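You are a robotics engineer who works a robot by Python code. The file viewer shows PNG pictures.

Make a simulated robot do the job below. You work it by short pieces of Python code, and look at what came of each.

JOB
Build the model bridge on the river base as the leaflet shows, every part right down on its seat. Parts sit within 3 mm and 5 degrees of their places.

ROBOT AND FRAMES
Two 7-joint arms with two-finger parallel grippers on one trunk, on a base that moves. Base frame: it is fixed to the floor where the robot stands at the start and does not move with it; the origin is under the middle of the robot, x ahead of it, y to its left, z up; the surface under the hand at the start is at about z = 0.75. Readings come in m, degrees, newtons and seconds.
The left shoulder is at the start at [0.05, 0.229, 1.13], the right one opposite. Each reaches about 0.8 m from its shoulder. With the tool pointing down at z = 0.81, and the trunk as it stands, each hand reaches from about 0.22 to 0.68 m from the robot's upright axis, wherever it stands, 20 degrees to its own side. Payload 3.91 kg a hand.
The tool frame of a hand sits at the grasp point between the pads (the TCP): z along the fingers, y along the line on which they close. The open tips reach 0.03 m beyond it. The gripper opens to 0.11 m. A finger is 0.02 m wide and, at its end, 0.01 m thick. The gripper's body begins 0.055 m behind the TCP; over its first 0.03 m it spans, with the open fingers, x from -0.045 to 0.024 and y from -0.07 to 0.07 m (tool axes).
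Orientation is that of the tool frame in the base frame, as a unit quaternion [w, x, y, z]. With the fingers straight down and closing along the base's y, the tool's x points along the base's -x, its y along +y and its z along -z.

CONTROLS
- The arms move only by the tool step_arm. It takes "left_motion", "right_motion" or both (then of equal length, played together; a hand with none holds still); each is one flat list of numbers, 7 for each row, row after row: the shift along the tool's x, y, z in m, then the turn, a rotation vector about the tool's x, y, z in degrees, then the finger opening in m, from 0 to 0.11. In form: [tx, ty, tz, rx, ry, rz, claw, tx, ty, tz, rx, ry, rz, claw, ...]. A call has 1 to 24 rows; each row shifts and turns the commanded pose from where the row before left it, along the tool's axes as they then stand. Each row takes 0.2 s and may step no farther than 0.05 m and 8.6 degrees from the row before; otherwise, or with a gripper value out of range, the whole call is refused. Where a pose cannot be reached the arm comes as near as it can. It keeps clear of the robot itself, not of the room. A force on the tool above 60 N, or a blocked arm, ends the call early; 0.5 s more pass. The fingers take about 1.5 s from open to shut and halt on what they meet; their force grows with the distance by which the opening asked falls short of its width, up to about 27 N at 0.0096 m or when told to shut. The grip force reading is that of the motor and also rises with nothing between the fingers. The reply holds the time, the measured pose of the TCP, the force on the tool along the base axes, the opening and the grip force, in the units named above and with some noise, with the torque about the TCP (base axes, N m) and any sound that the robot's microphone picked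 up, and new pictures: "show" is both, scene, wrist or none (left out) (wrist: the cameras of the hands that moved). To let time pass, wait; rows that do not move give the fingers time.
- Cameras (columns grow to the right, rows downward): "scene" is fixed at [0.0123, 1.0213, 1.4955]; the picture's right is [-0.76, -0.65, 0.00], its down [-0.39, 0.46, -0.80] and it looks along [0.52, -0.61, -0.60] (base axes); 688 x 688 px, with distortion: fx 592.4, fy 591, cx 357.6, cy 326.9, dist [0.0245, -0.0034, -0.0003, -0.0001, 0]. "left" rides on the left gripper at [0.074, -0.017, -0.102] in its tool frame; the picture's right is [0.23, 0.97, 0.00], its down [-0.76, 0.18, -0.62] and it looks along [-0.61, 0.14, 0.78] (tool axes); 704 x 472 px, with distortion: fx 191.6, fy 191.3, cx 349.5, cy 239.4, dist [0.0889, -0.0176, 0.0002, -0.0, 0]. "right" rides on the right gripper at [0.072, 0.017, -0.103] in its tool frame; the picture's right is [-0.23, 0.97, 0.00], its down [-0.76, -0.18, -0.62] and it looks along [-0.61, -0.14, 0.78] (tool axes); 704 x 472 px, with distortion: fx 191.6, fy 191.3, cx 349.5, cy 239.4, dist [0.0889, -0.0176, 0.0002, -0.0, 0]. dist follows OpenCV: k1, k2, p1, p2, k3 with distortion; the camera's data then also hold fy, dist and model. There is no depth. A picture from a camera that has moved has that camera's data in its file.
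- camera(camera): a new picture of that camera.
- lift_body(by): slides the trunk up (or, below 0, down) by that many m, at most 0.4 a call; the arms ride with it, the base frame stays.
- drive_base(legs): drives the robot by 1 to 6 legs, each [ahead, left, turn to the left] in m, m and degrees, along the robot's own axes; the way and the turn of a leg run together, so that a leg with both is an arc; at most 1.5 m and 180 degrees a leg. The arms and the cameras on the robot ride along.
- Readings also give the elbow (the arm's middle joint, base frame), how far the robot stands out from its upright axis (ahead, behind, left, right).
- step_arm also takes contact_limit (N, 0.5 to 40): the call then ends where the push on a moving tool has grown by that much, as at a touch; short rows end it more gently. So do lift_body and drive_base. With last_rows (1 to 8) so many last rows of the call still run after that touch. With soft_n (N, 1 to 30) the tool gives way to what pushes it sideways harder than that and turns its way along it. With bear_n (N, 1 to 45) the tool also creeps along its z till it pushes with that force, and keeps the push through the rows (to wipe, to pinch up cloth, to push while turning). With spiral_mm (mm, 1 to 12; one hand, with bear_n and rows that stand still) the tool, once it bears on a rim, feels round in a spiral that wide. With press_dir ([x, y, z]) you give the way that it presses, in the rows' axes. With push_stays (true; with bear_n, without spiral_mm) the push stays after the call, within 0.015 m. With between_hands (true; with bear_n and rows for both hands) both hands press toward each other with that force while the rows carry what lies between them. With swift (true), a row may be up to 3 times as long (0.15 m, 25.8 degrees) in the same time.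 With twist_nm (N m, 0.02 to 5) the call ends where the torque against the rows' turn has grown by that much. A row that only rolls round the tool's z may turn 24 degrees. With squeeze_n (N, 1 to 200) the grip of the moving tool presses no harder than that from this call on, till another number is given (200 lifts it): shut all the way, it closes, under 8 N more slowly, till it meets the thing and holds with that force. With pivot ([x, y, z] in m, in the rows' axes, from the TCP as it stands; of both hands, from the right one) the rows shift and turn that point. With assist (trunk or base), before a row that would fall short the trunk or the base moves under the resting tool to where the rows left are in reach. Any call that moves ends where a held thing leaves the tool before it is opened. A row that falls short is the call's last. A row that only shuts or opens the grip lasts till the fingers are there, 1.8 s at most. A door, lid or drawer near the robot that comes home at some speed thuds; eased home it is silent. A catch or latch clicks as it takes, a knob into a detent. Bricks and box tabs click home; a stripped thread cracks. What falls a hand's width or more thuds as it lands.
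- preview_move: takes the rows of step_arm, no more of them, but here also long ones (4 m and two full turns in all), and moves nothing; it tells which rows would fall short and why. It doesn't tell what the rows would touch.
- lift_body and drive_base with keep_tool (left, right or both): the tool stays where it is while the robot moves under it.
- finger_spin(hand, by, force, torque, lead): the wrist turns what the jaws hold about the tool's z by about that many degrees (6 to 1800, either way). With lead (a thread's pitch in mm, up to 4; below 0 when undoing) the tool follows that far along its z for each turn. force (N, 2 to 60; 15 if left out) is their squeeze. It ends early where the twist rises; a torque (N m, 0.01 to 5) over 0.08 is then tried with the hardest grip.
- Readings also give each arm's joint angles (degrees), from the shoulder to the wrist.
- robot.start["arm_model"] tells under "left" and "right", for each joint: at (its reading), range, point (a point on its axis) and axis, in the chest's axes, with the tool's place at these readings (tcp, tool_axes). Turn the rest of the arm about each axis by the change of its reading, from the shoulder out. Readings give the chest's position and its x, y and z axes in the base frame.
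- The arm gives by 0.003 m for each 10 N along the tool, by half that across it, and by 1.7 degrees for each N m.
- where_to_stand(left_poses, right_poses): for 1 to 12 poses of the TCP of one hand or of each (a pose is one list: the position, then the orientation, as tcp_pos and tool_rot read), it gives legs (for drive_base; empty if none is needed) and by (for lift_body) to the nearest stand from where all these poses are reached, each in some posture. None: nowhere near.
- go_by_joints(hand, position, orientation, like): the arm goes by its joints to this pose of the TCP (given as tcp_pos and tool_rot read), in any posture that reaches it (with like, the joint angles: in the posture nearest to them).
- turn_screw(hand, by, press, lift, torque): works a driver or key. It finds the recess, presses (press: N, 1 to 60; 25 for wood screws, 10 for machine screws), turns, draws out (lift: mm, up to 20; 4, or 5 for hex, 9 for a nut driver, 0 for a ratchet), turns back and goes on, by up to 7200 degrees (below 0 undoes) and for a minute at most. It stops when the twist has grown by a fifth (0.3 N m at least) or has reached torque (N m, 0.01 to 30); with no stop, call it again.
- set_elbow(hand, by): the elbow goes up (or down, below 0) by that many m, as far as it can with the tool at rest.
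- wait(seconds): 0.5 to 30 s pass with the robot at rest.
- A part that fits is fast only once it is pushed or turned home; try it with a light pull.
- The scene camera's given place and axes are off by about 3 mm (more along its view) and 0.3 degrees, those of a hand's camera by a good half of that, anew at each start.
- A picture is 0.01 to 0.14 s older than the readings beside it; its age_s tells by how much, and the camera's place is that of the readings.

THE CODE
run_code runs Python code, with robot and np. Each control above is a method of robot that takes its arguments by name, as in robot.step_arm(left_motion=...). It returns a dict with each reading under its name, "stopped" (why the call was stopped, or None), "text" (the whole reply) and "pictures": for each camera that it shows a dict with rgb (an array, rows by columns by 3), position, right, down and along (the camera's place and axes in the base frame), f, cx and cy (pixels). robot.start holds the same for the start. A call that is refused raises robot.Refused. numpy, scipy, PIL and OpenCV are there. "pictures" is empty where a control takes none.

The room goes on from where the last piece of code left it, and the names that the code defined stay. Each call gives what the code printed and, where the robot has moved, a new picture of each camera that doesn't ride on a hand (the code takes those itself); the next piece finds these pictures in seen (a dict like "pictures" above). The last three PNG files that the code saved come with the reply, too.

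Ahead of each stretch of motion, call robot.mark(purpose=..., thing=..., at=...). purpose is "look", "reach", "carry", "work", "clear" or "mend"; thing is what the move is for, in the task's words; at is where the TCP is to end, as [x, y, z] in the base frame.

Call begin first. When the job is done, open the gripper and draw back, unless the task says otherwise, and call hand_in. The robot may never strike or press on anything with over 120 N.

Request:
begin()

```text
The code runs in /workdir/runs/start0.
time: 0.0
left_tcp_pos: [0.3488, 0.3182, 1.0477]
left_tool_rot: [0.0, -0.001, 1.0, 0.0]
left_force: [-0.4, 0.5, -0.3]
left_moment: [0.0, 0.02, 0.01]
left_width: 0.1099
left_gripper_force: 0.1
left_joint angles: [71.6, 70.7, -46.6, 122.1, 99.1, -115.2, 51.1]
left_elbow: [0.1656, 0.5192, 1.1081]
right_tcp_pos: [0.4165, -0.0269, 1.064]
right_tool_rot: [0.0, 0.0, 1.0, 0.0]
right_force: [-1.0, -0.3, -0.5]
right_moment: [0.02, -0.01, 0.01]
right_width: 0.1101
right_gripper_force: 0.0
right_joint angles: [89.2, 15.9, -66.3, 96.7, -87.9, 113.4, -98.9]
right_elbow: [0.3529, -0.2955, 1.1311]
trunk travel left (down, up): [-0.35, 0.153]
robot x, y, heading: [0.0019, -0.0002, -0.1]
stands out: [0.461, 0.295, 0.587, 0.36]
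chest position: [0.0005, 0.0, 1.1303]
chest axes: [[1.0, 0.0, 0.0], [0.0, 1.0, 0.0], [0.0, 0.0, 1.0]]
at 0 s; pictures: scene
```

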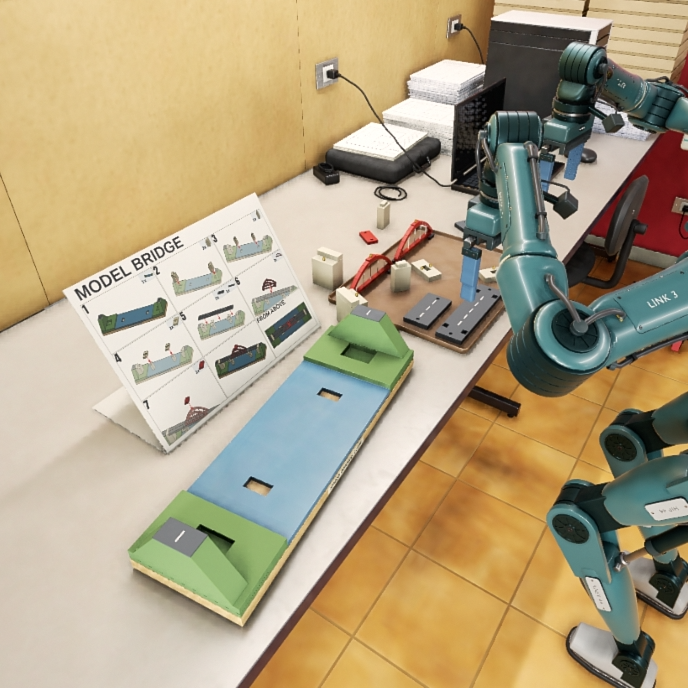

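```python
from PIL import Image
import cv2
print(robot.start.keys())
print(robot.start['arm_model'])
P={}
for c in ['scene','left','right']:
    r=robot.camera(camera=c)
    p=r['pictures'][c]; P[c]=p
    print(c,{k:v for k,v in p.items() if k!='rgb'})
    Image.fromarray(p['rgb']).save(f'{c}0.png')
```

```text
dict_keys(['stopped', 'text', 'time', 'left_tcp_pos', 'left_tool_rot', 'left_force', 'left_moment', 'left_width', 'left_gripper_force', 'left_joint angles', 'left_elbow', 'right_tcp_pos', 'right_tool_rot', 'right_force', 'right_moment', 'right_width', 'right_gripper_force', 'right_joint angles', 'right_elbow', 'trunk travel left (down, up)', 'robot x, y, heading', 'stands out', 'chest position', 'chest axes', 'pictures', 'arm_model'])
{'left': {'at': [71.64, 70.7, -46.57, 122.06, 99.12, -115.17, 51.11], 'range': [[-66.0, 170.0], [-23.0, 147.0], [-147.0, 147.0], [2.0, 144.0], [-164.0, 164.0], [-115.0, 115.0], [-172.0, 172.0]], 'point': [[0.05, 0.1646, 0.0], [0.05, 0.229, 0.0], [0.0792, 0.3168, -0.0097], [0.1646, 0.5168, -0.0235], [0.2337, 0.4626, 0.0202], [0.3496, 0.3189, 0.1069], [0.3496, 0.3189, 0.0519]], 'axis': [[0.0, -1.0, 0.0], [0.315, 0.0, 0.9491], [-0.3137, -0.9438, 0.1041], [0.387, -0.2272, -0.8936], [-0.5683, 0.7044, -0.4252], [-0.7783, -0.6279, 0.0], [0.0, -0.0001, 1.0]], 'slides': [False, False, False, False, False, False, False], 'tcp': [0.3496, 0.3189, -0.0831], 'tool_axes': [[-1.0, -0.0001, 0.0], [-0.0001, 1.0, 0.0001], [0.0, 0.0001, -1.0]]}, 'right': {'at': [89.22, 15.93, -66.31, 96.74, -87.89, 113.4, -98.91], 'range': [[-66.0, 170.0], [-23.0, 147.0], [-147.0, 147.0], [2.0, 144.0], [-164.0, 164.0], [-115.0, 115.0], [-172.0, 172.0]], 'point': [[0.05, -0.1646, 0.0], [0.05, -0.229, 0.0], [0.1394, -0.2545, -0.0012], [0.3532, -0.2965, 0.0039], [0.3866,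 -0.2128, 0.0427], [0.4156, -0.0279, 0.1237], [0.4156, -0.0279, 0.0687]], 'axis': [[0.0, -1.0, 0.0], [-0.0136, 0.0, -0.9999], [0.9615, -0.2745, -0.0131], [-0.0978, -0.3864, 0.9171], [0.1422, 0.9067, 0.3971], [-0.9879, 0.155, 0.0], [0.0, 0.0, -1.0]], 'slides': [False, False, False, False, False, False, False], 'tcp': [0.4156, -0.0279, -0.0663], 'tool_axes': [[-1.0, 0.0001, 0.0], [0.0001, 1.0, 0.0], [0.0, 0.0, -1.0]]}}
scene {'position': array([0.0123, 1.0213, 1.4955]), 'right': array([-0.7594, -0.6507,  0.    ]), 'down': array([-0.3901,  0.4553, -0.8004]), 'along': array([ 0.5208, -0.6078, -0.5995]), 'f': 592.4, 'cx': 357.6, 'cy': 326.9, 'fy': 591.0, 'dist': array([ 0.0245, -0.0034, -0.0003, -0.0001,  0.    ]), 'model': 'radial', 'age_s': 0.11}
left {'position': array([0.2773, 0.3016, 1.1495]), 'right': array([-0.2271,  0.9739,  0.0011]), 'down': array([0.7615, 0.1769, 0.6235]), 'along': array([ 0.6071,  0.1424, -0.7818]), 'f': 191.6, 'cx': 349.5, 'cy': 239.4, 'fy': 191.3, 'dist': array([ 0.0889, -0.0176,  0.0002, -0.    ,  0.    ]), 'model': 'radial', 'age_s': 0.048}
right {'position': array([ 0.3436, -0.0094,  1.1666]), 'right': array([ 2.281e-01,  9.736e-01, -7.000e-04]), 'down': array([ 0.7614, -0.1779,  0.6233]), 'along': array([ 0.6068, -0.1427, -0.782 ]), 'f': 191.6, 'cx': 349.5, 'cy': 239.4, 'fy': 191.3, 'dist': array([ 0.0889, -0.0176,  0.0002, -0.    ,  0.    ]), 'model': 'radial', 'age_s': 0.051}
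at 0 s; pictures: scene0.png, left0.png, right0.png
```

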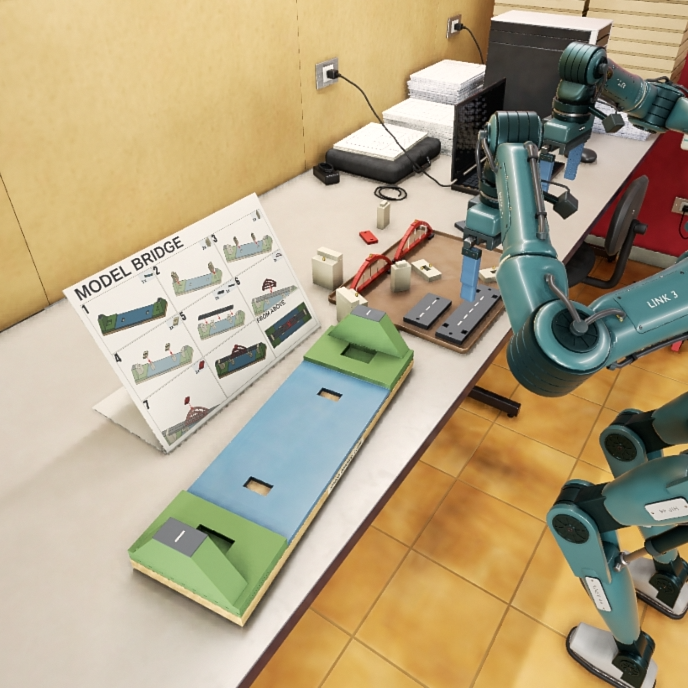

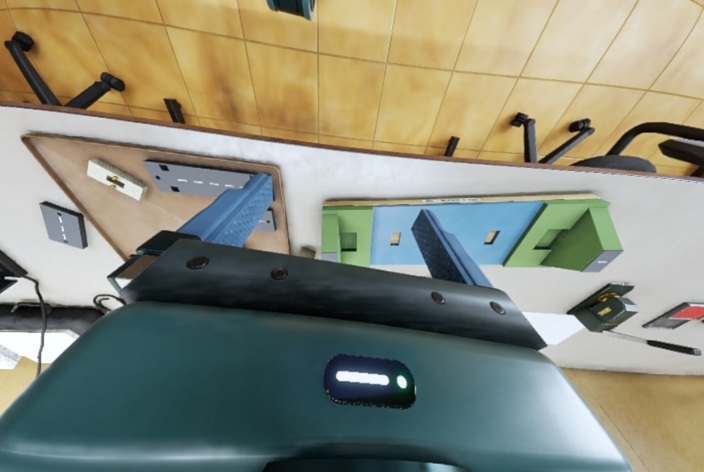

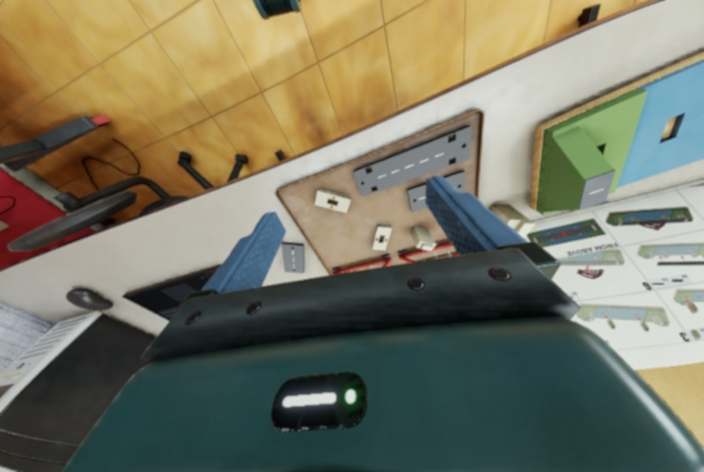

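```python
def grab(c,n=1):
    ims=[]
    for i in range(n):
        p=robot.camera(camera=c)['pictures'][c]; ims.append(p['rgb'].astype(np.float32))
    p=dict(p); p['rgb']=np.clip(np.mean(ims,0)+0.5,0,255).astype(np.uint8); return p
def crop(p,box,s,name,grid=0):
    im=p['rgb'] if isinstance(p,dict) else p
    x0,y0,x1,y1=box
    c=cv2.resize(im[y0:y1,x0:x1],None,fx=s,fy=s,interpolation=cv2.INTER_CUBIC)
    if grid:
        c=c.copy()
        for x in range((x0//grid+1)*grid,x1,grid):
            X=int((x-x0+0.5)*s); cv2.line(c,(X,0),(X,8),(255,0,255),1); cv2.putText(c,str(x),(X-12,20),0,0.4,(255,0,255),1)
        for y in range((y0//grid+1)*grid,y1,grid):
            Y=int((y-y0+0.5)*s); cv2.line(c,(0,Y),(8,Y),(255,0,255),1); cv2.putText(c,str(y),(10,Y+4),0,0.4,(255,0,255),1)
    Image.fromarray(c).save(name)
S0=grab('scene',8); L0=grab('left',6); R0=grab('right',6)
crop(S0,(55,185,335,465),4,'a.png')
crop(S0,(295,185,525,375),5,'b.png',20)
crop(R0,(260,90,540,290),4,'c.png',20)
```

```text
at 0 s; pictures: a.png, b.png, c.png
```

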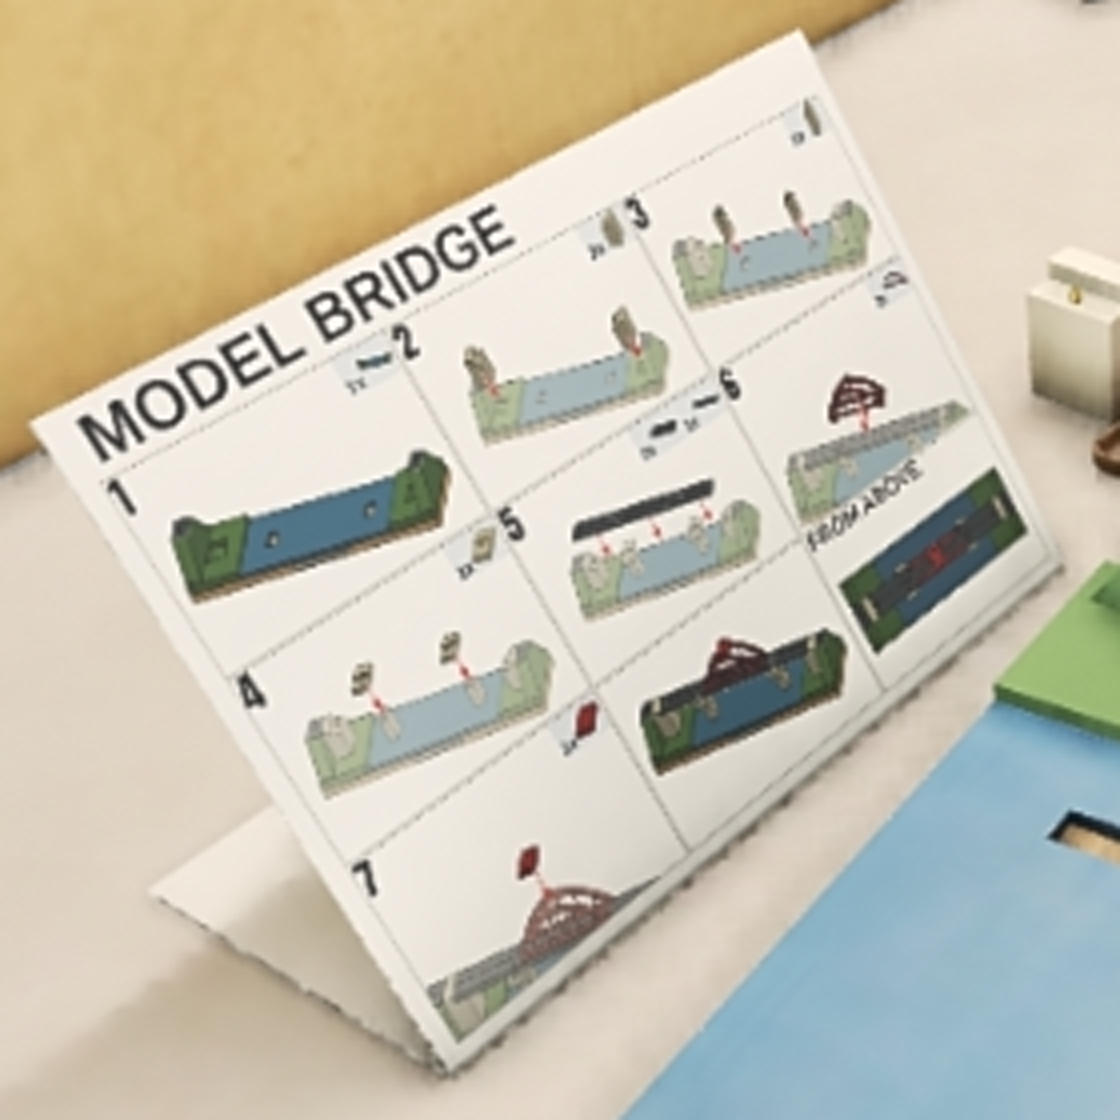

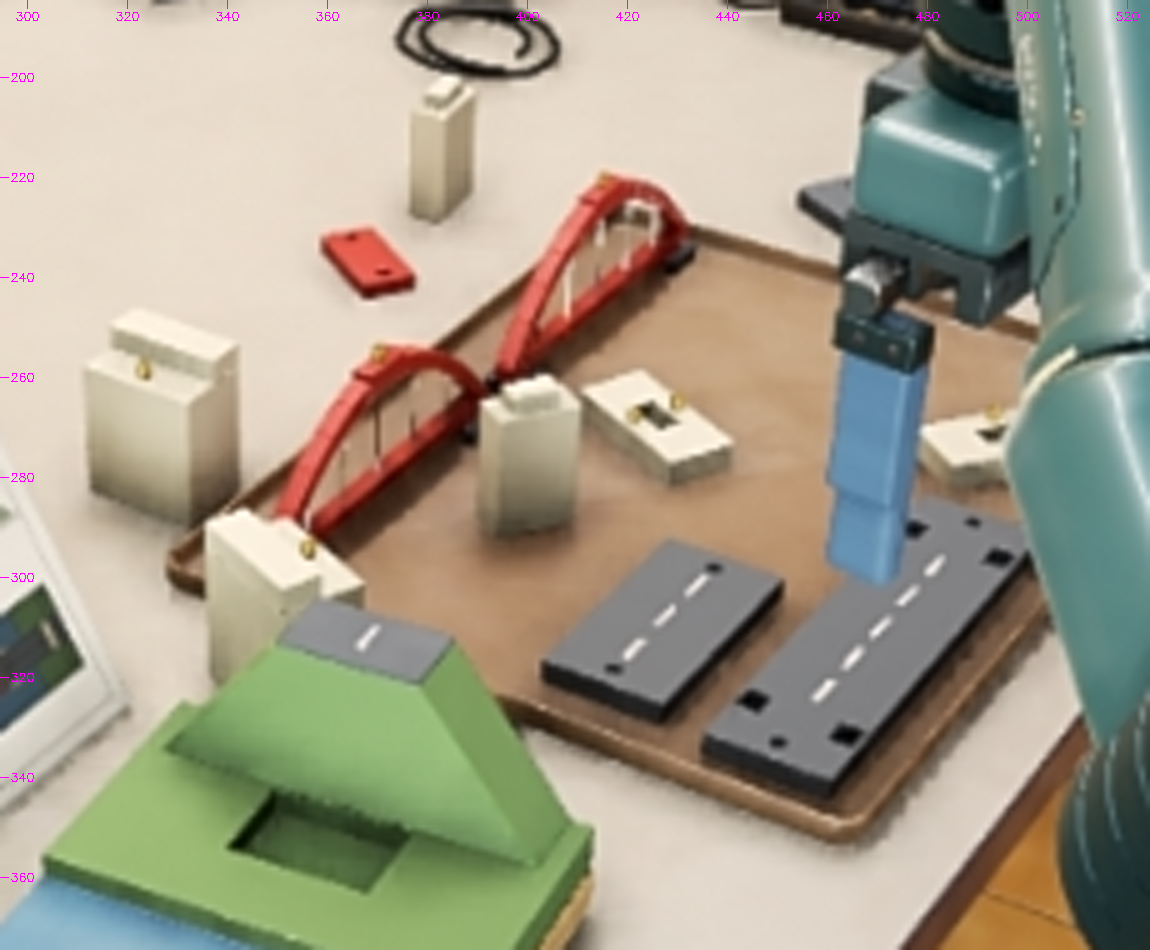

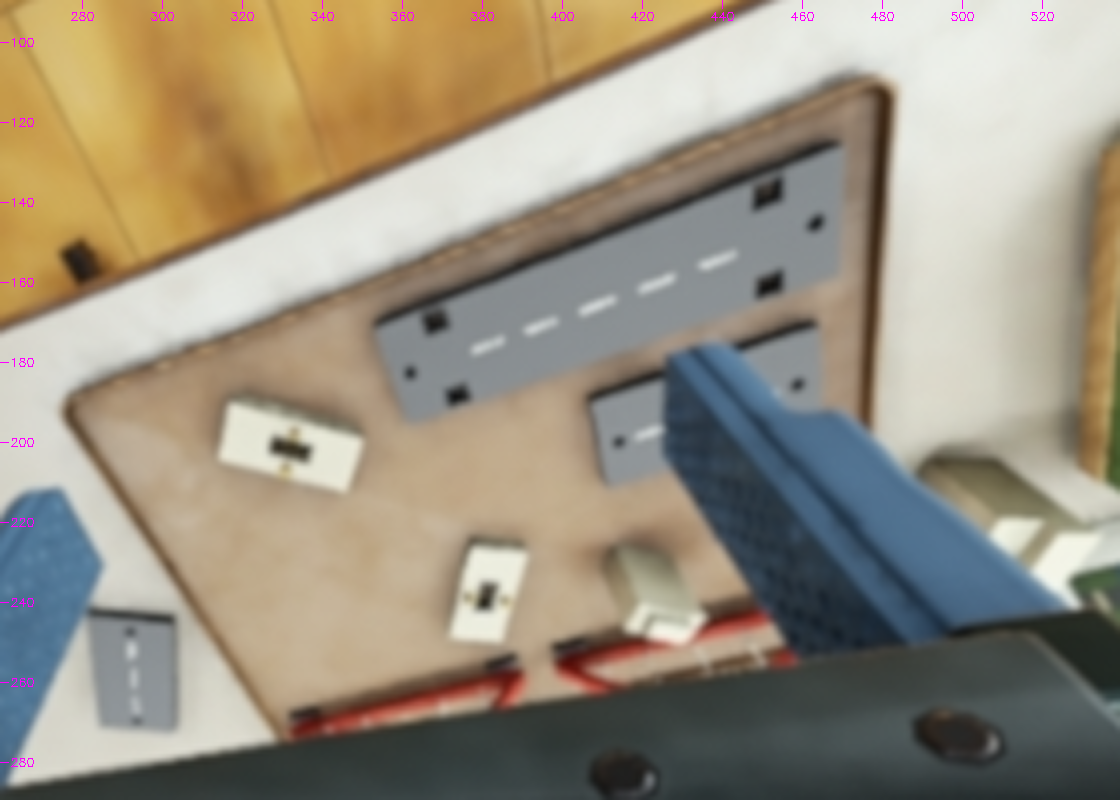

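```python
import time
from scipy.spatial.transform import Rotation as Rot
def KD(p):
    return np.array([[p['f'],0,p['cx']],[0,p['fy'],p['cy']],[0,0,1.]]), np.array(p['dist'],float)
def Rc(p):
    R=np.array([p['right'],p['down'],p['along']],float); u,s,vt=np.linalg.svd(R); return u@vt
def proj(p,X):
    X=np.asarray(X,float); sh=X.shape[:-1]; X=X.reshape(-1,3)
    c=(X-p['position'])@Rc(p).T
    x=c[:,0]/c[:,2]; y=c[:,1]/c[:,2]; k1,k2,p1,p2,k3=p['dist']
    r2=x*x+y*y; f=1+k1*r2+k2*r2**2+k3*r2**3
    xd=x*f+2*p1*x*y+p2*(r2+2*x*x); yd=y*f+p1*(r2+2*y*y)+2*p2*x*y
    uv=np.stack([xd*p['f']+p['cx'],yd*p['fy']+p['cy']],-1)
    uv[(c[:,2]<=0)|(r2>5.5)]=-1e4
    return uv.reshape(sh+(2,))
def ray(p,uv):
    uv=np.asarray(uv,float).reshape(-1,2); k1,k2,p1,p2,k3=p['dist']
    xd=(uv[:,0]-p['cx'])/p['f']; yd=(uv[:,1]-p['cy'])/p['fy']; x=xd.copy(); y=yd.copy()
    for i in range(40):
        r2=x*x+y*y; f=1+k1*r2+k2*r2**2+k3*r2**3
        x=(xd-(2*p1*x*y+p2*(r2+2*x*x)))/f; y=(yd-(p1*(r2+2*y*y)+2*p2*x*y))/f
    d=np.stack([x,y,np.ones_like(x)],-1)@Rc(p); return d/np.linalg.norm(d,axis=1,keepdims=True)
def onz(p,uv,z):
    d=ray(p,uv); t=(z-p['position'][2])/d[:,2]; return np.squeeze(p['position']+d*t[:,None])
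def tri(obs):
    A=np.zeros((3,3)); b=np.zeros(3)
    for p,uv in obs:
        d=ray(p,uv)[0]; M=np.eye(3)-np.outer(d,d); A+=M; b+=M@p['position']
    X=np.linalg.solve(A,b); return X,[np.round(proj(p,X)-uv,1) for p,uv in obs]
def ortho(p,xr,yr,z,res=0.0005,name=None,grid=0.02):
    # picture: right = -y, down = -x  (seen from above, robot at the bottom)
    xs=np.arange(xr[1],xr[0],-res); ys=np.arange(yr[1],yr[0],-res)
    X,Y=np.meshgrid(xs,ys,indexing='ij'); uv=proj(p,np.stack([X,Y,np.full_like(X,z)],-1)).astype(np.float32)
    im=cv2.remap(p['rgb'],uv[...,0],uv[...,1],cv2.INTER_CUBIC)
    if grid:
        for x in np.arange(np.ceil(xr[0]/grid)*grid,xr[1],grid):
            r=int(round((xr[1]-x)/res)); cv2.line(im,(0,r),(10,r),(255,0,255),1); cv2.putText(im,f'{x:.3f}',(12,r+4),0,0.35,(255,0,255),1)
            for y in np.arange(np.ceil(yr[0]/grid)*grid,yr[1],grid):
                c=int(round((yr[1]-y)/res)); cv2.circle(im,(c,r),1,(255,0,255),-1)
        for y in np.arange(np.ceil(yr[0]/grid)*grid,yr[1],grid):
            c=int(round((yr[1]-y)/res)); cv2.line(im,(c,0),(c,10),(255,0,255),1); cv2.putText(im,f'{y:.2f}',(c-14,22),0,0.35,(255,0,255),1)
    if name: Image.fromarray(im).save(name)
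    return im
np.set_printoptions(precision=4,suppress=True,linewidth=150)
src=np.float32([[63,290],[255,192.5],[320.5,327],[167,452.5]])
dst=np.float32([[0,0],[1400,0],[1400,1000],[0,1000]])
H=cv2.getPerspectiveTransform(src,dst)
Image.fromarray(cv2.warpPerspective(S0['rgb'],H,(1400,1000),flags=cv2.INTER_LANCZOS4)).save('a.png')
crop(R0,(500,160,704,380),5,'b.png')
crop(L0,(300,170,640,300),4,'c.png',20)
```

```text
at 0 s; pictures: a.png, b.png, c.png
```

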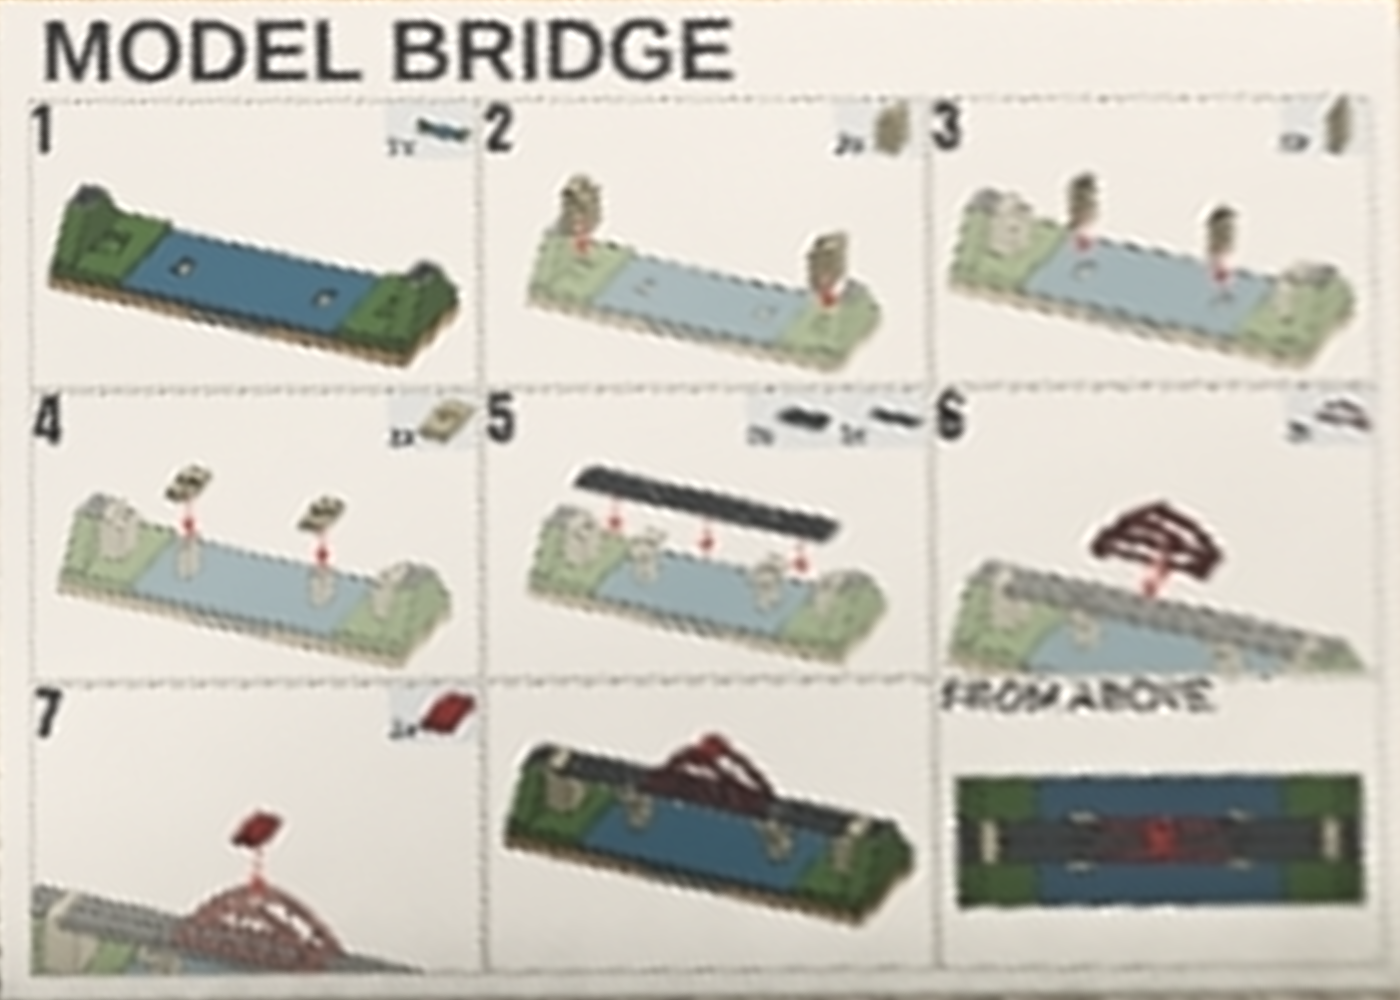

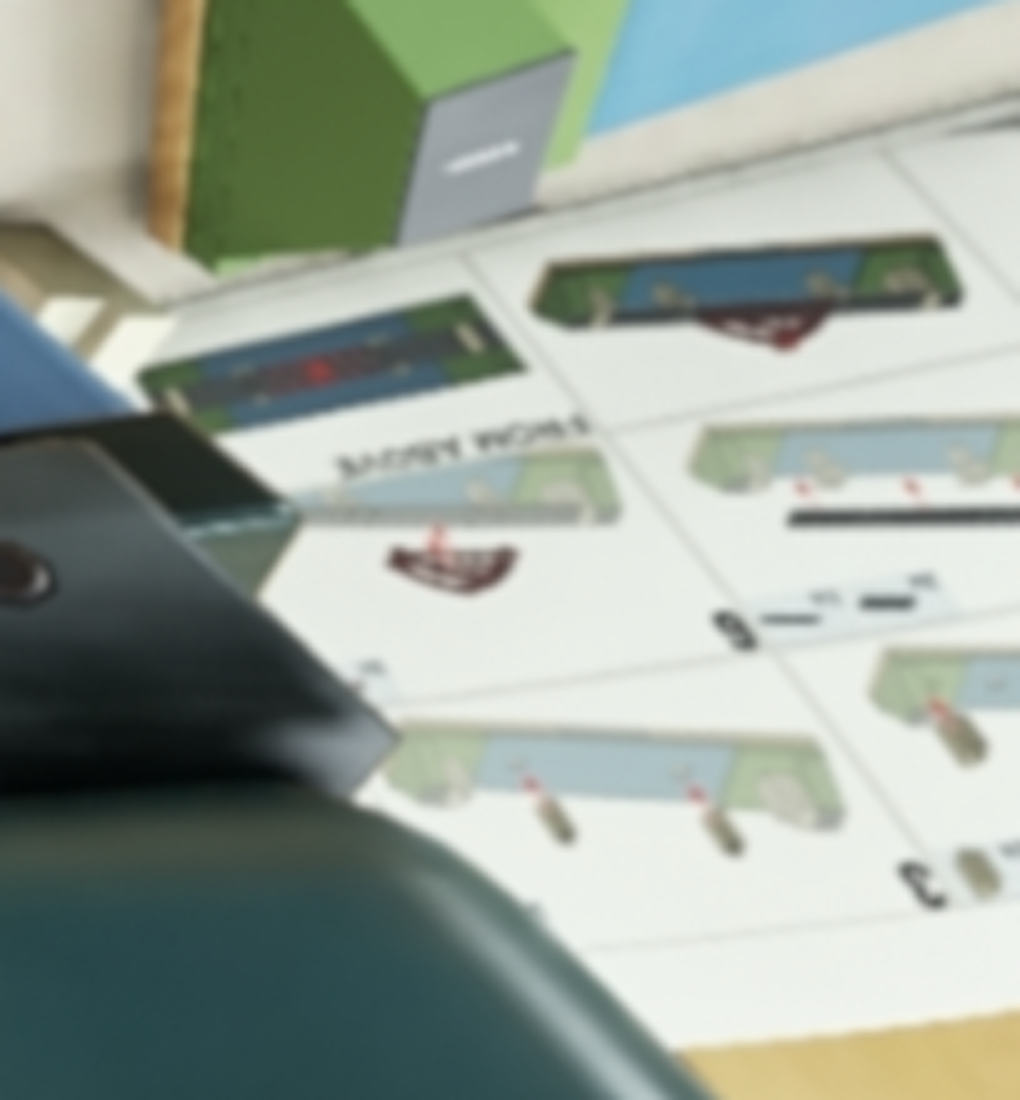

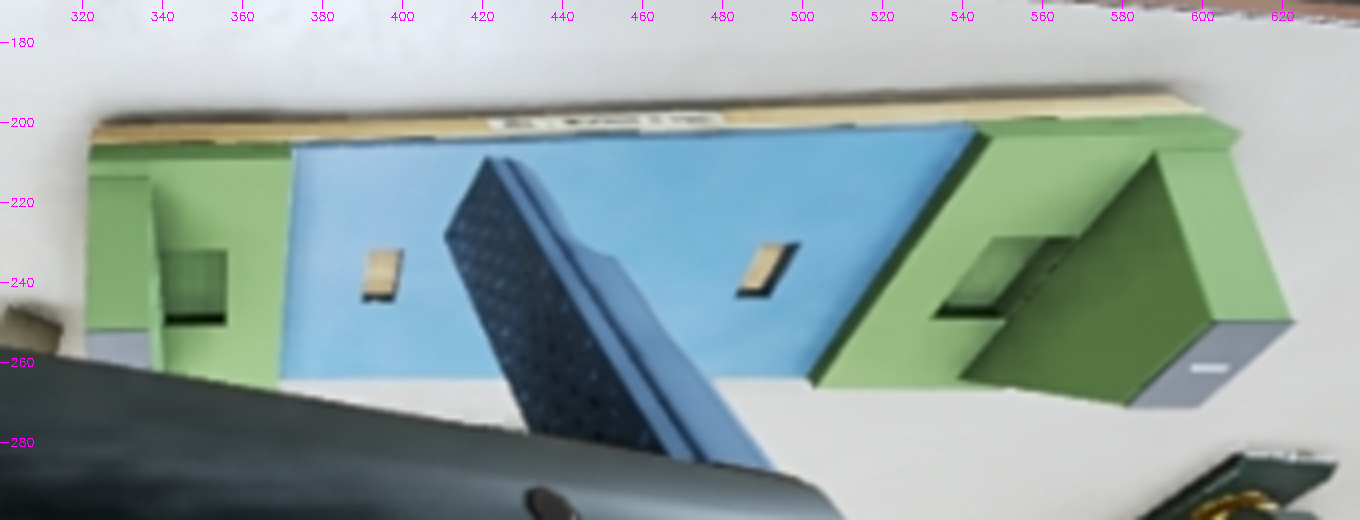

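```python
crop(S0,(290,295,425,415),8,'a.png',10)
crop(S0,(120,465,300,635),6,'b.png',10)
crop(R0,(520,40,704,230),6,'c.png',10)
```

```text
at 0 s; pictures: a.png, b.png, c.png
```

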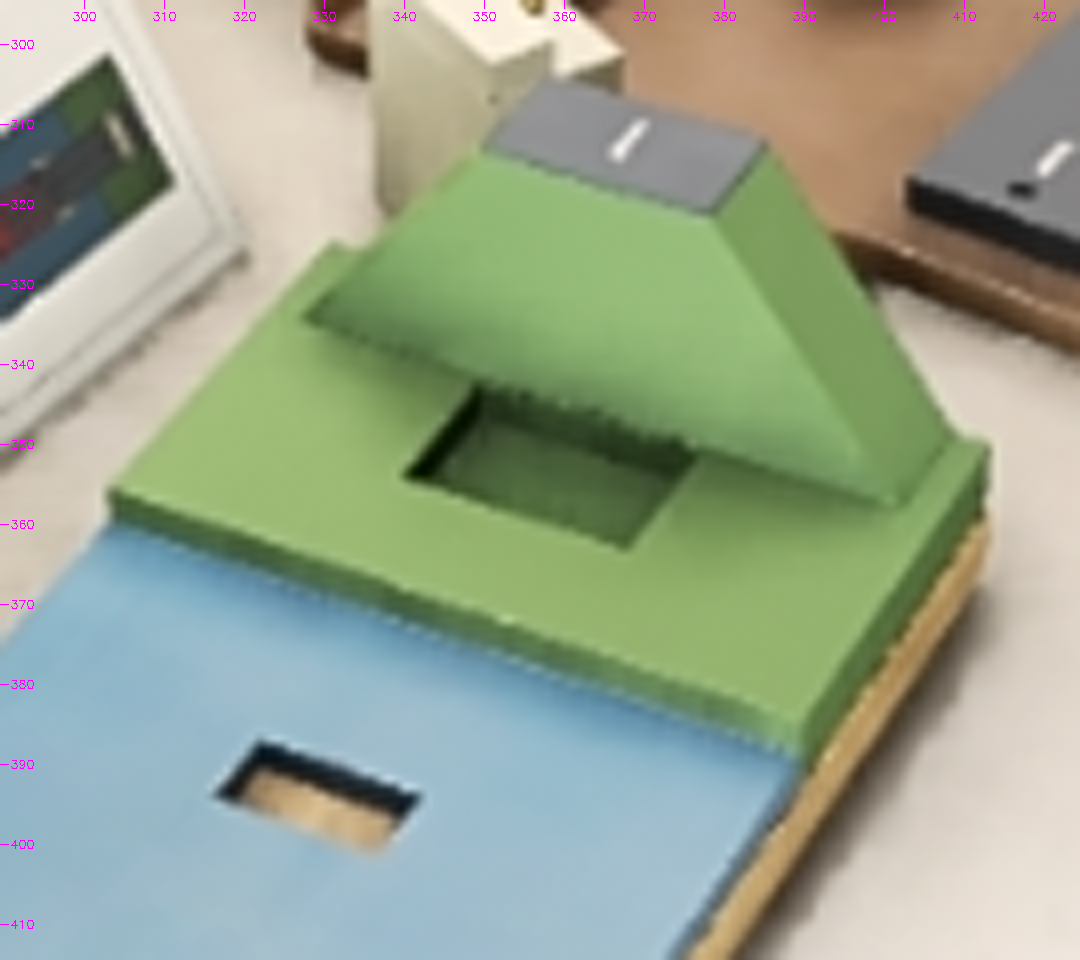

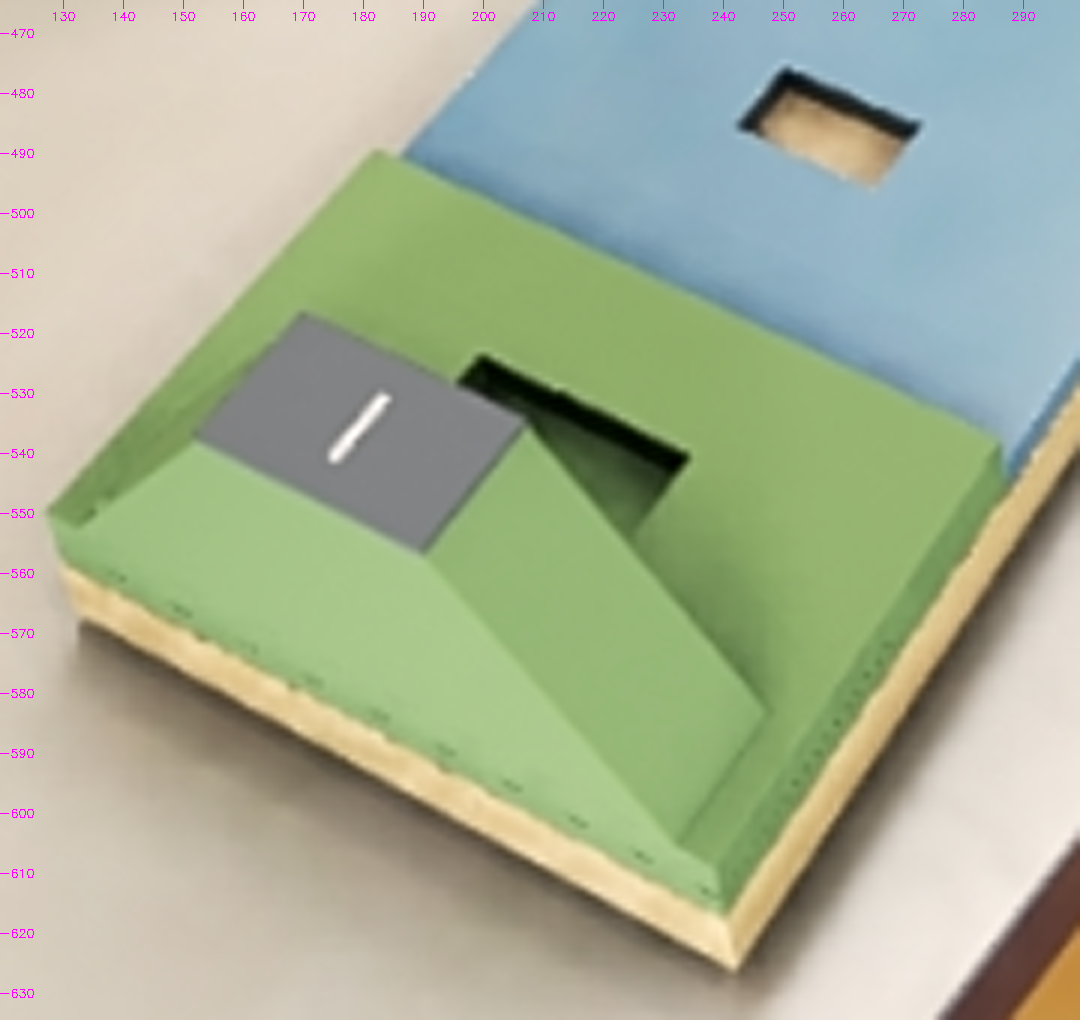

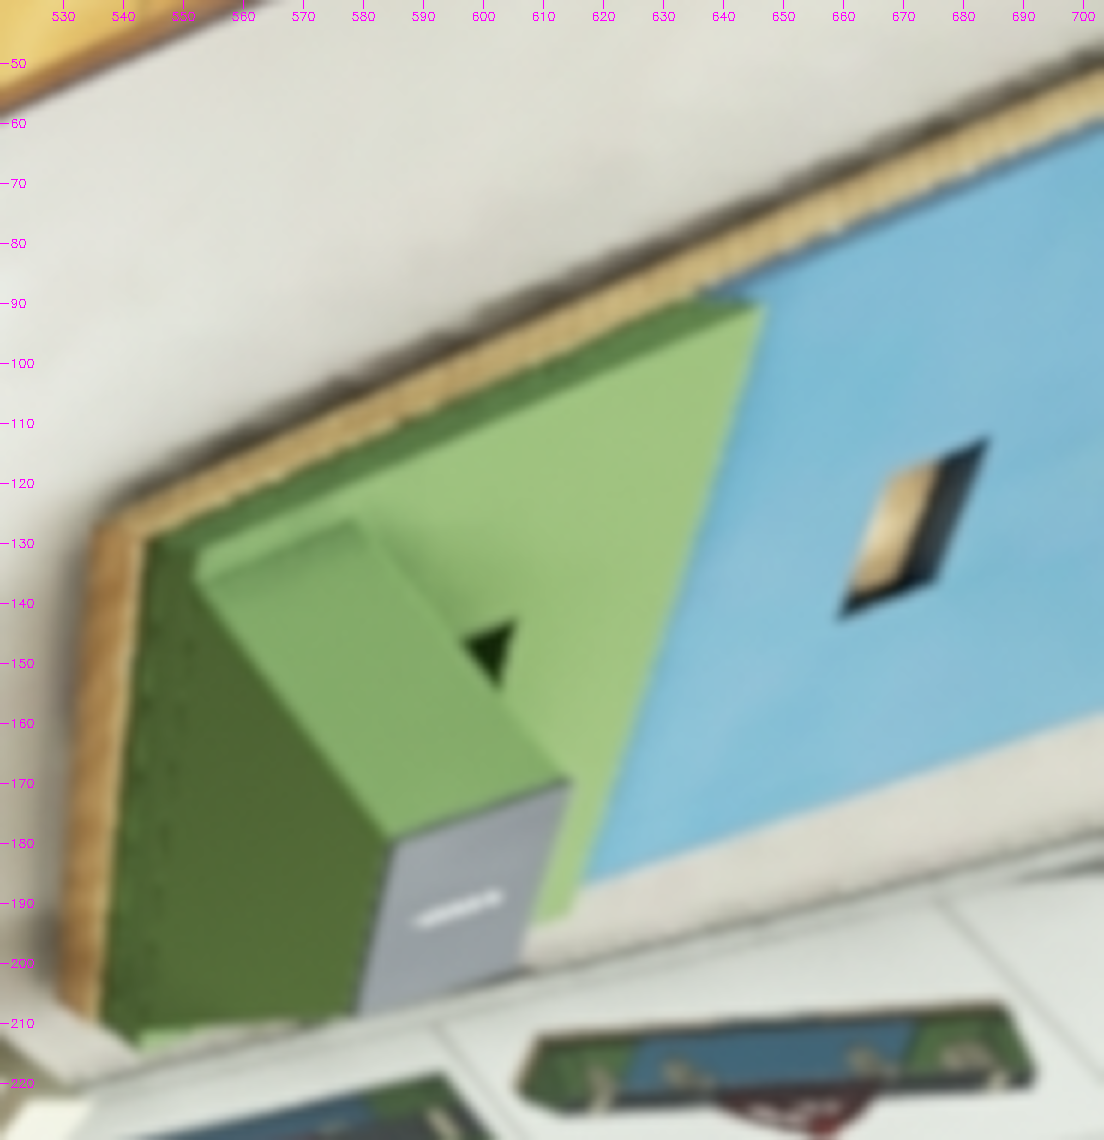

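```python
def cp(x0,y0,s): return lambda X,Y: np.array([x0+X/s-0.5,y0+Y/s-0.5])
a=cp(290,295,8); b=cp(120,465,6); c=cp(520,40,6); l=cp(300,170,4)
pts={
'rampR no':[(S0,a(768,143)),(R0,c(392,843)),(L0,l(86,329))],
'rampR ni':[(S0,a(714,215)),(R0,c(572,776)),(L0,l(149,329))],
'bankR ni':[(S0,a(804,728)),(R0,c(766,305)),(L0,l(291,156))],
'bankR no':[(S0,a(990,445)),(R0,c(198,548)),(L0,l(89,160))],
'bankR fi':[(S0,a(108,488)),(R0,c(570,912))],
'sockR ni':[(S0,a(628,548)),(R0,c(516,620)),(L0,l(226,250))],
'sockR fi':[(S0,a(402,474)),(L0,l(226,325))],
'pierR ni':[(S0,a(380,855)),(R0,c(990,435)),(L0,l(404,250))],
'pierR fi':[(S0,a(213,796)),(R0,c(937,582)),(L0,l(394,302))],
'pierR fo':[(S0,a(260,738)),(R0,c(836,620)),(L0,l(361,302))],
'pierR no':[(S0,a(425,795)),(R0,c(890,473)),(L0,l(370,250))],
'pierL ni':[(S0,b(922,123)),(L0,l(767,243))],
'pierL fi':[(S0,b(785,66)),(L0,l(735,298))],
'pierL fo':[(S0,b(736,126)),(L0,l(769,297))],
'pierL no':[(S0,b(875,188)),(L0,l(802,242))],
'sockL ni':[(S0,b(691,457)),(L0,l(994,237))],
'sockL fi':[(S0,b(482,353)),(L0,l(932,319))],
'rampL ni':[(S0,b(526,424)),(L0,l(1213,321))],
'rampL no':[(S0,b(424,554)),(L0,l(1295,321))],
'rampL fi':[(S0,b(301,311)),(L0,l(1127,406))],
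'rampL fo':[(S0,b(193,437)),(L0,l(1200,406))],
'bankL ni':[(S0,b(1001,442)),(L0,l(989,139))],
'bankL fi':[(S0,b(378,148)),(L0,l(816,387))],
'bankL no':[(S0,b(718,870)),(L0,l(1242,132))],
}
for k,o in pts.items():
    X,e=tri(o); print(k,X,e)
```

```text
rampR no [0.5503 0.3088 0.8602] [array([1.9, 0.6]), array([-2.6,  0.7]), array([1.5, 1.7])]
rampR ni [0.5413 0.3398 0.8611] [array([1.9, 0.6]), array([-2.8,  1.2]), array([1.4, 1.4])]
bankR ni [0.4653 0.3992 0.7918] [array([2.3, 0.3]), array([-3.7,  1.9]), array([1.8, 1.4])]
bankR no [0.4915 0.2944 0.792 ] [array([2.4, 0.8]), array([-1.6,  2. ]), array([1.4, 1.2])]
bankR fi [0.6368 0.4451 0.7944] [array([0.9, 1.2]), array([0.4, 1.4])]
sockR ni [0.5318 0.3799 0.7933] [array([2.1, 0.7]), array([-2.4,  1.5]), array([1.3, 1.2])]
sockR fi [0.5934 0.3921 0.7886] [array([0.8, 1.2]), array([-0.2,  1.1])]
pierR ni [0.5144 0.4841 0.7835] [array([2.1, 0.9]), array([-2.6,  2. ]), array([1.2, 0.9])]
pierR fi [0.5537 0.4943 0.7836] [array([2.2, 1.1]), array([-2.9,  2.1]), array([1.4, 1. ])]
pierR fo [0.5587 0.4742 0.7835] [array([2.1, 1.1]), array([-2.6,  1.9]), array([1.2, 1. ])]
pierR no [0.5189 0.4643 0.7837] [array([2.1, 1.1]), array([-2.4,  2. ]), array([1.1, 1. ])]
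pierL ni [0.467  0.6773 0.7837] [array([1.8, 1.9]), array([-0.4,  1.7])]
pierL fi [0.5068 0.6873 0.783 ] [array([1.5, 1.7]), array([-0.3,  1.4])]
pierL fo [0.5025 0.7068 0.7819] [array([1.6, 1.8]), array([-0.3,  1.4])]
pierL no [0.4629 0.6969 0.7818] [array([1.7, 1.8]), array([-0.4,  1.5])]
sockL ni [0.4333 0.7768 0.7928] [array([1.9, 1.9]), array([-0.5,  1.6])]
sockL fi [0.4893 0.7909 0.7942] [array([1.6, 1.9]), array([-0.3,  1.4])]
rampL ni [0.4235 0.8172 0.8606] [array([1.9, 2.1]), array([-0.5,  1.8])]
rampL no [0.4149 0.8483 0.8618] [array([1.9, 2.1]), array([-0.5,  1.7])]
rampL fi [0.4786 0.8315 0.8624] [array([1.9, 2.5]), array([-0.4,  1.9])]
rampL fo [0.4701 0.8629 0.8627] [array([1.9, 2.4]), array([-0.4,  1.8])]
bankL ni [0.3851 0.7285 0.7904] [array([2. , 1.8]), array([-0.6,  1.9])]
bankL fi [0.5553 0.7717 0.7927] [array([1.5, 2. ]), array([-0.2,  1.4])]
bankL no [0.3573 0.8332 0.7925] [array([2.1, 1.9]), array([-0.7,  1.8])]
at 0 s; pictures: none, as the robot has not moved
```

```python
ortho(S0,(0.1,1.1),(-0.35,1.0),0.76,0.001,'a.png',0.1)
crop(S0,(300,235,420,325),9,'b.png',10)
crop(S0,(350,190,470,295),9,'c.png',10)
```

```text
at 0 s; pictures: a.png, b.png, c.png
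```

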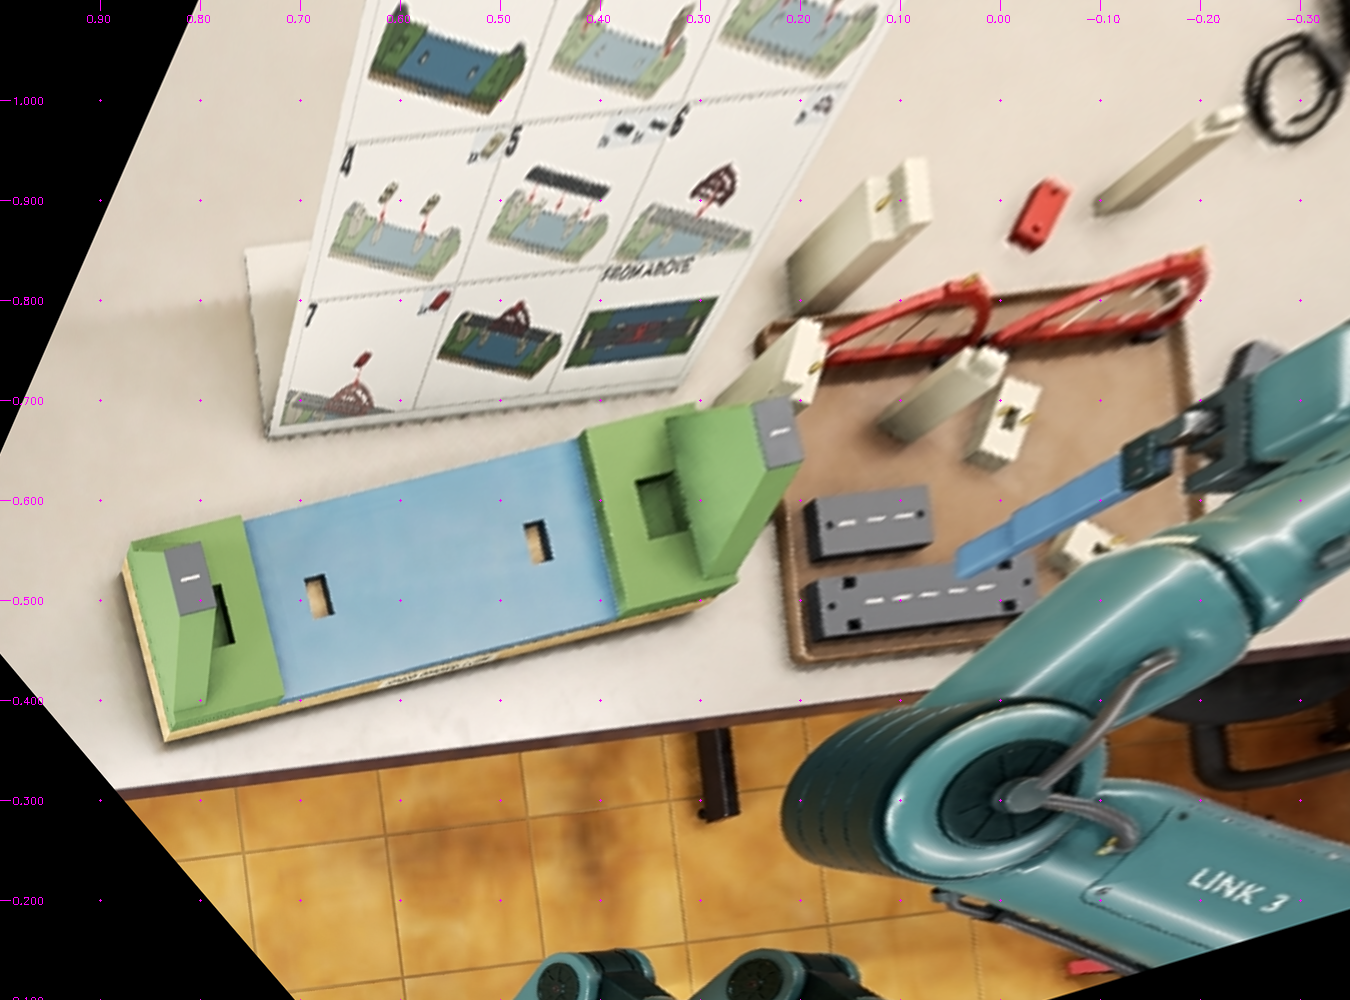

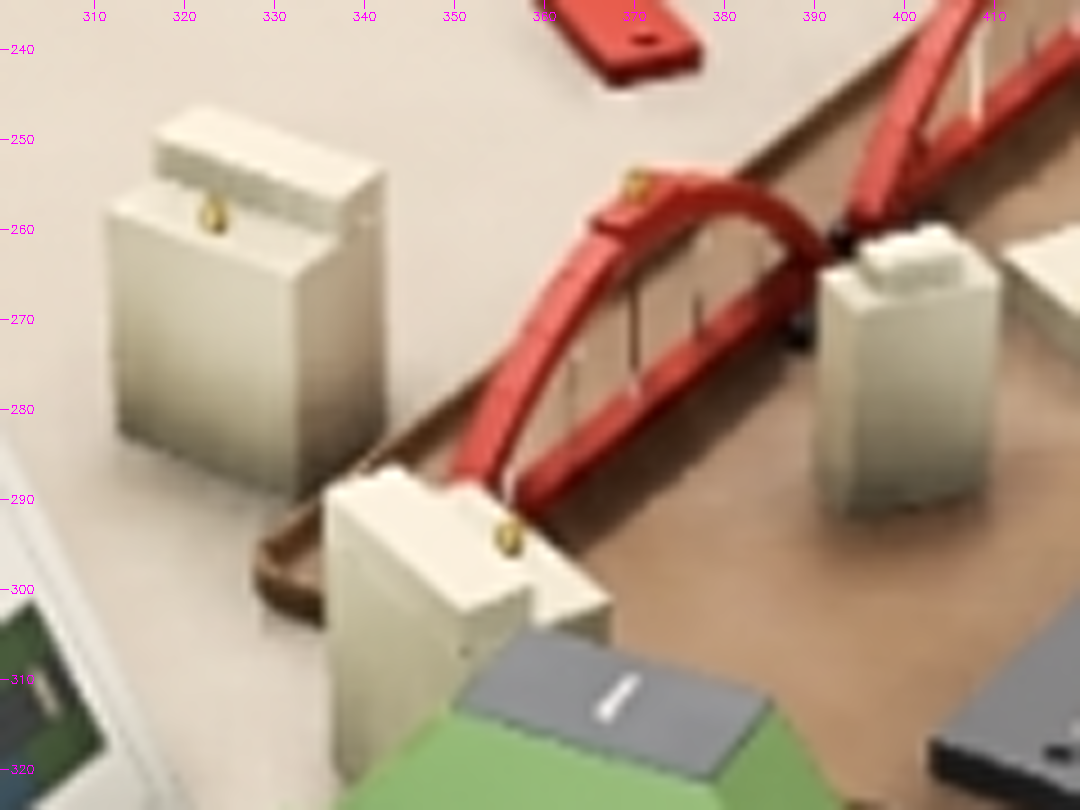

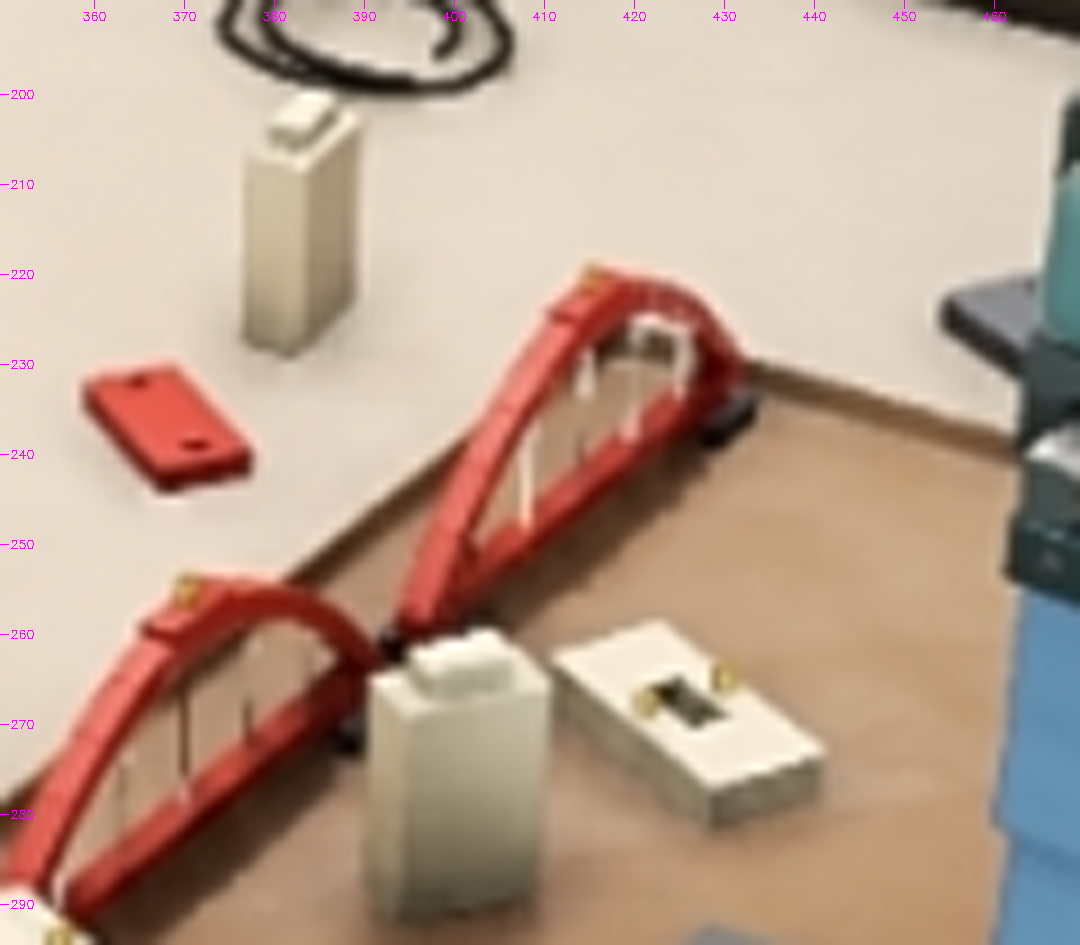

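```python
ortho(L0,(-0.3,1.0),(-1.3,1.7),0.03,0.0025,'a.png',0.2)
ortho(S0,(-0.4,1.0),(-1.3,0.9),0.03,0.002,'b.png',0.2)
ortho(R0,(0.3,0.9),(-0.4,0.5),0.77,0.0008,'c.png',0.05)
print(onz(S0,[517,410],0.04), onz(L0,[172,101],0.04), onz(L0,[455,138],0.04))
```

```text
[ 0.5483 -0.448   0.04  ] [ 0.5469 -0.4482  0.04  ] [0.3782 0.8742 0.04  ]
at 0 s; pictures: a.png, b.png, c.png
```

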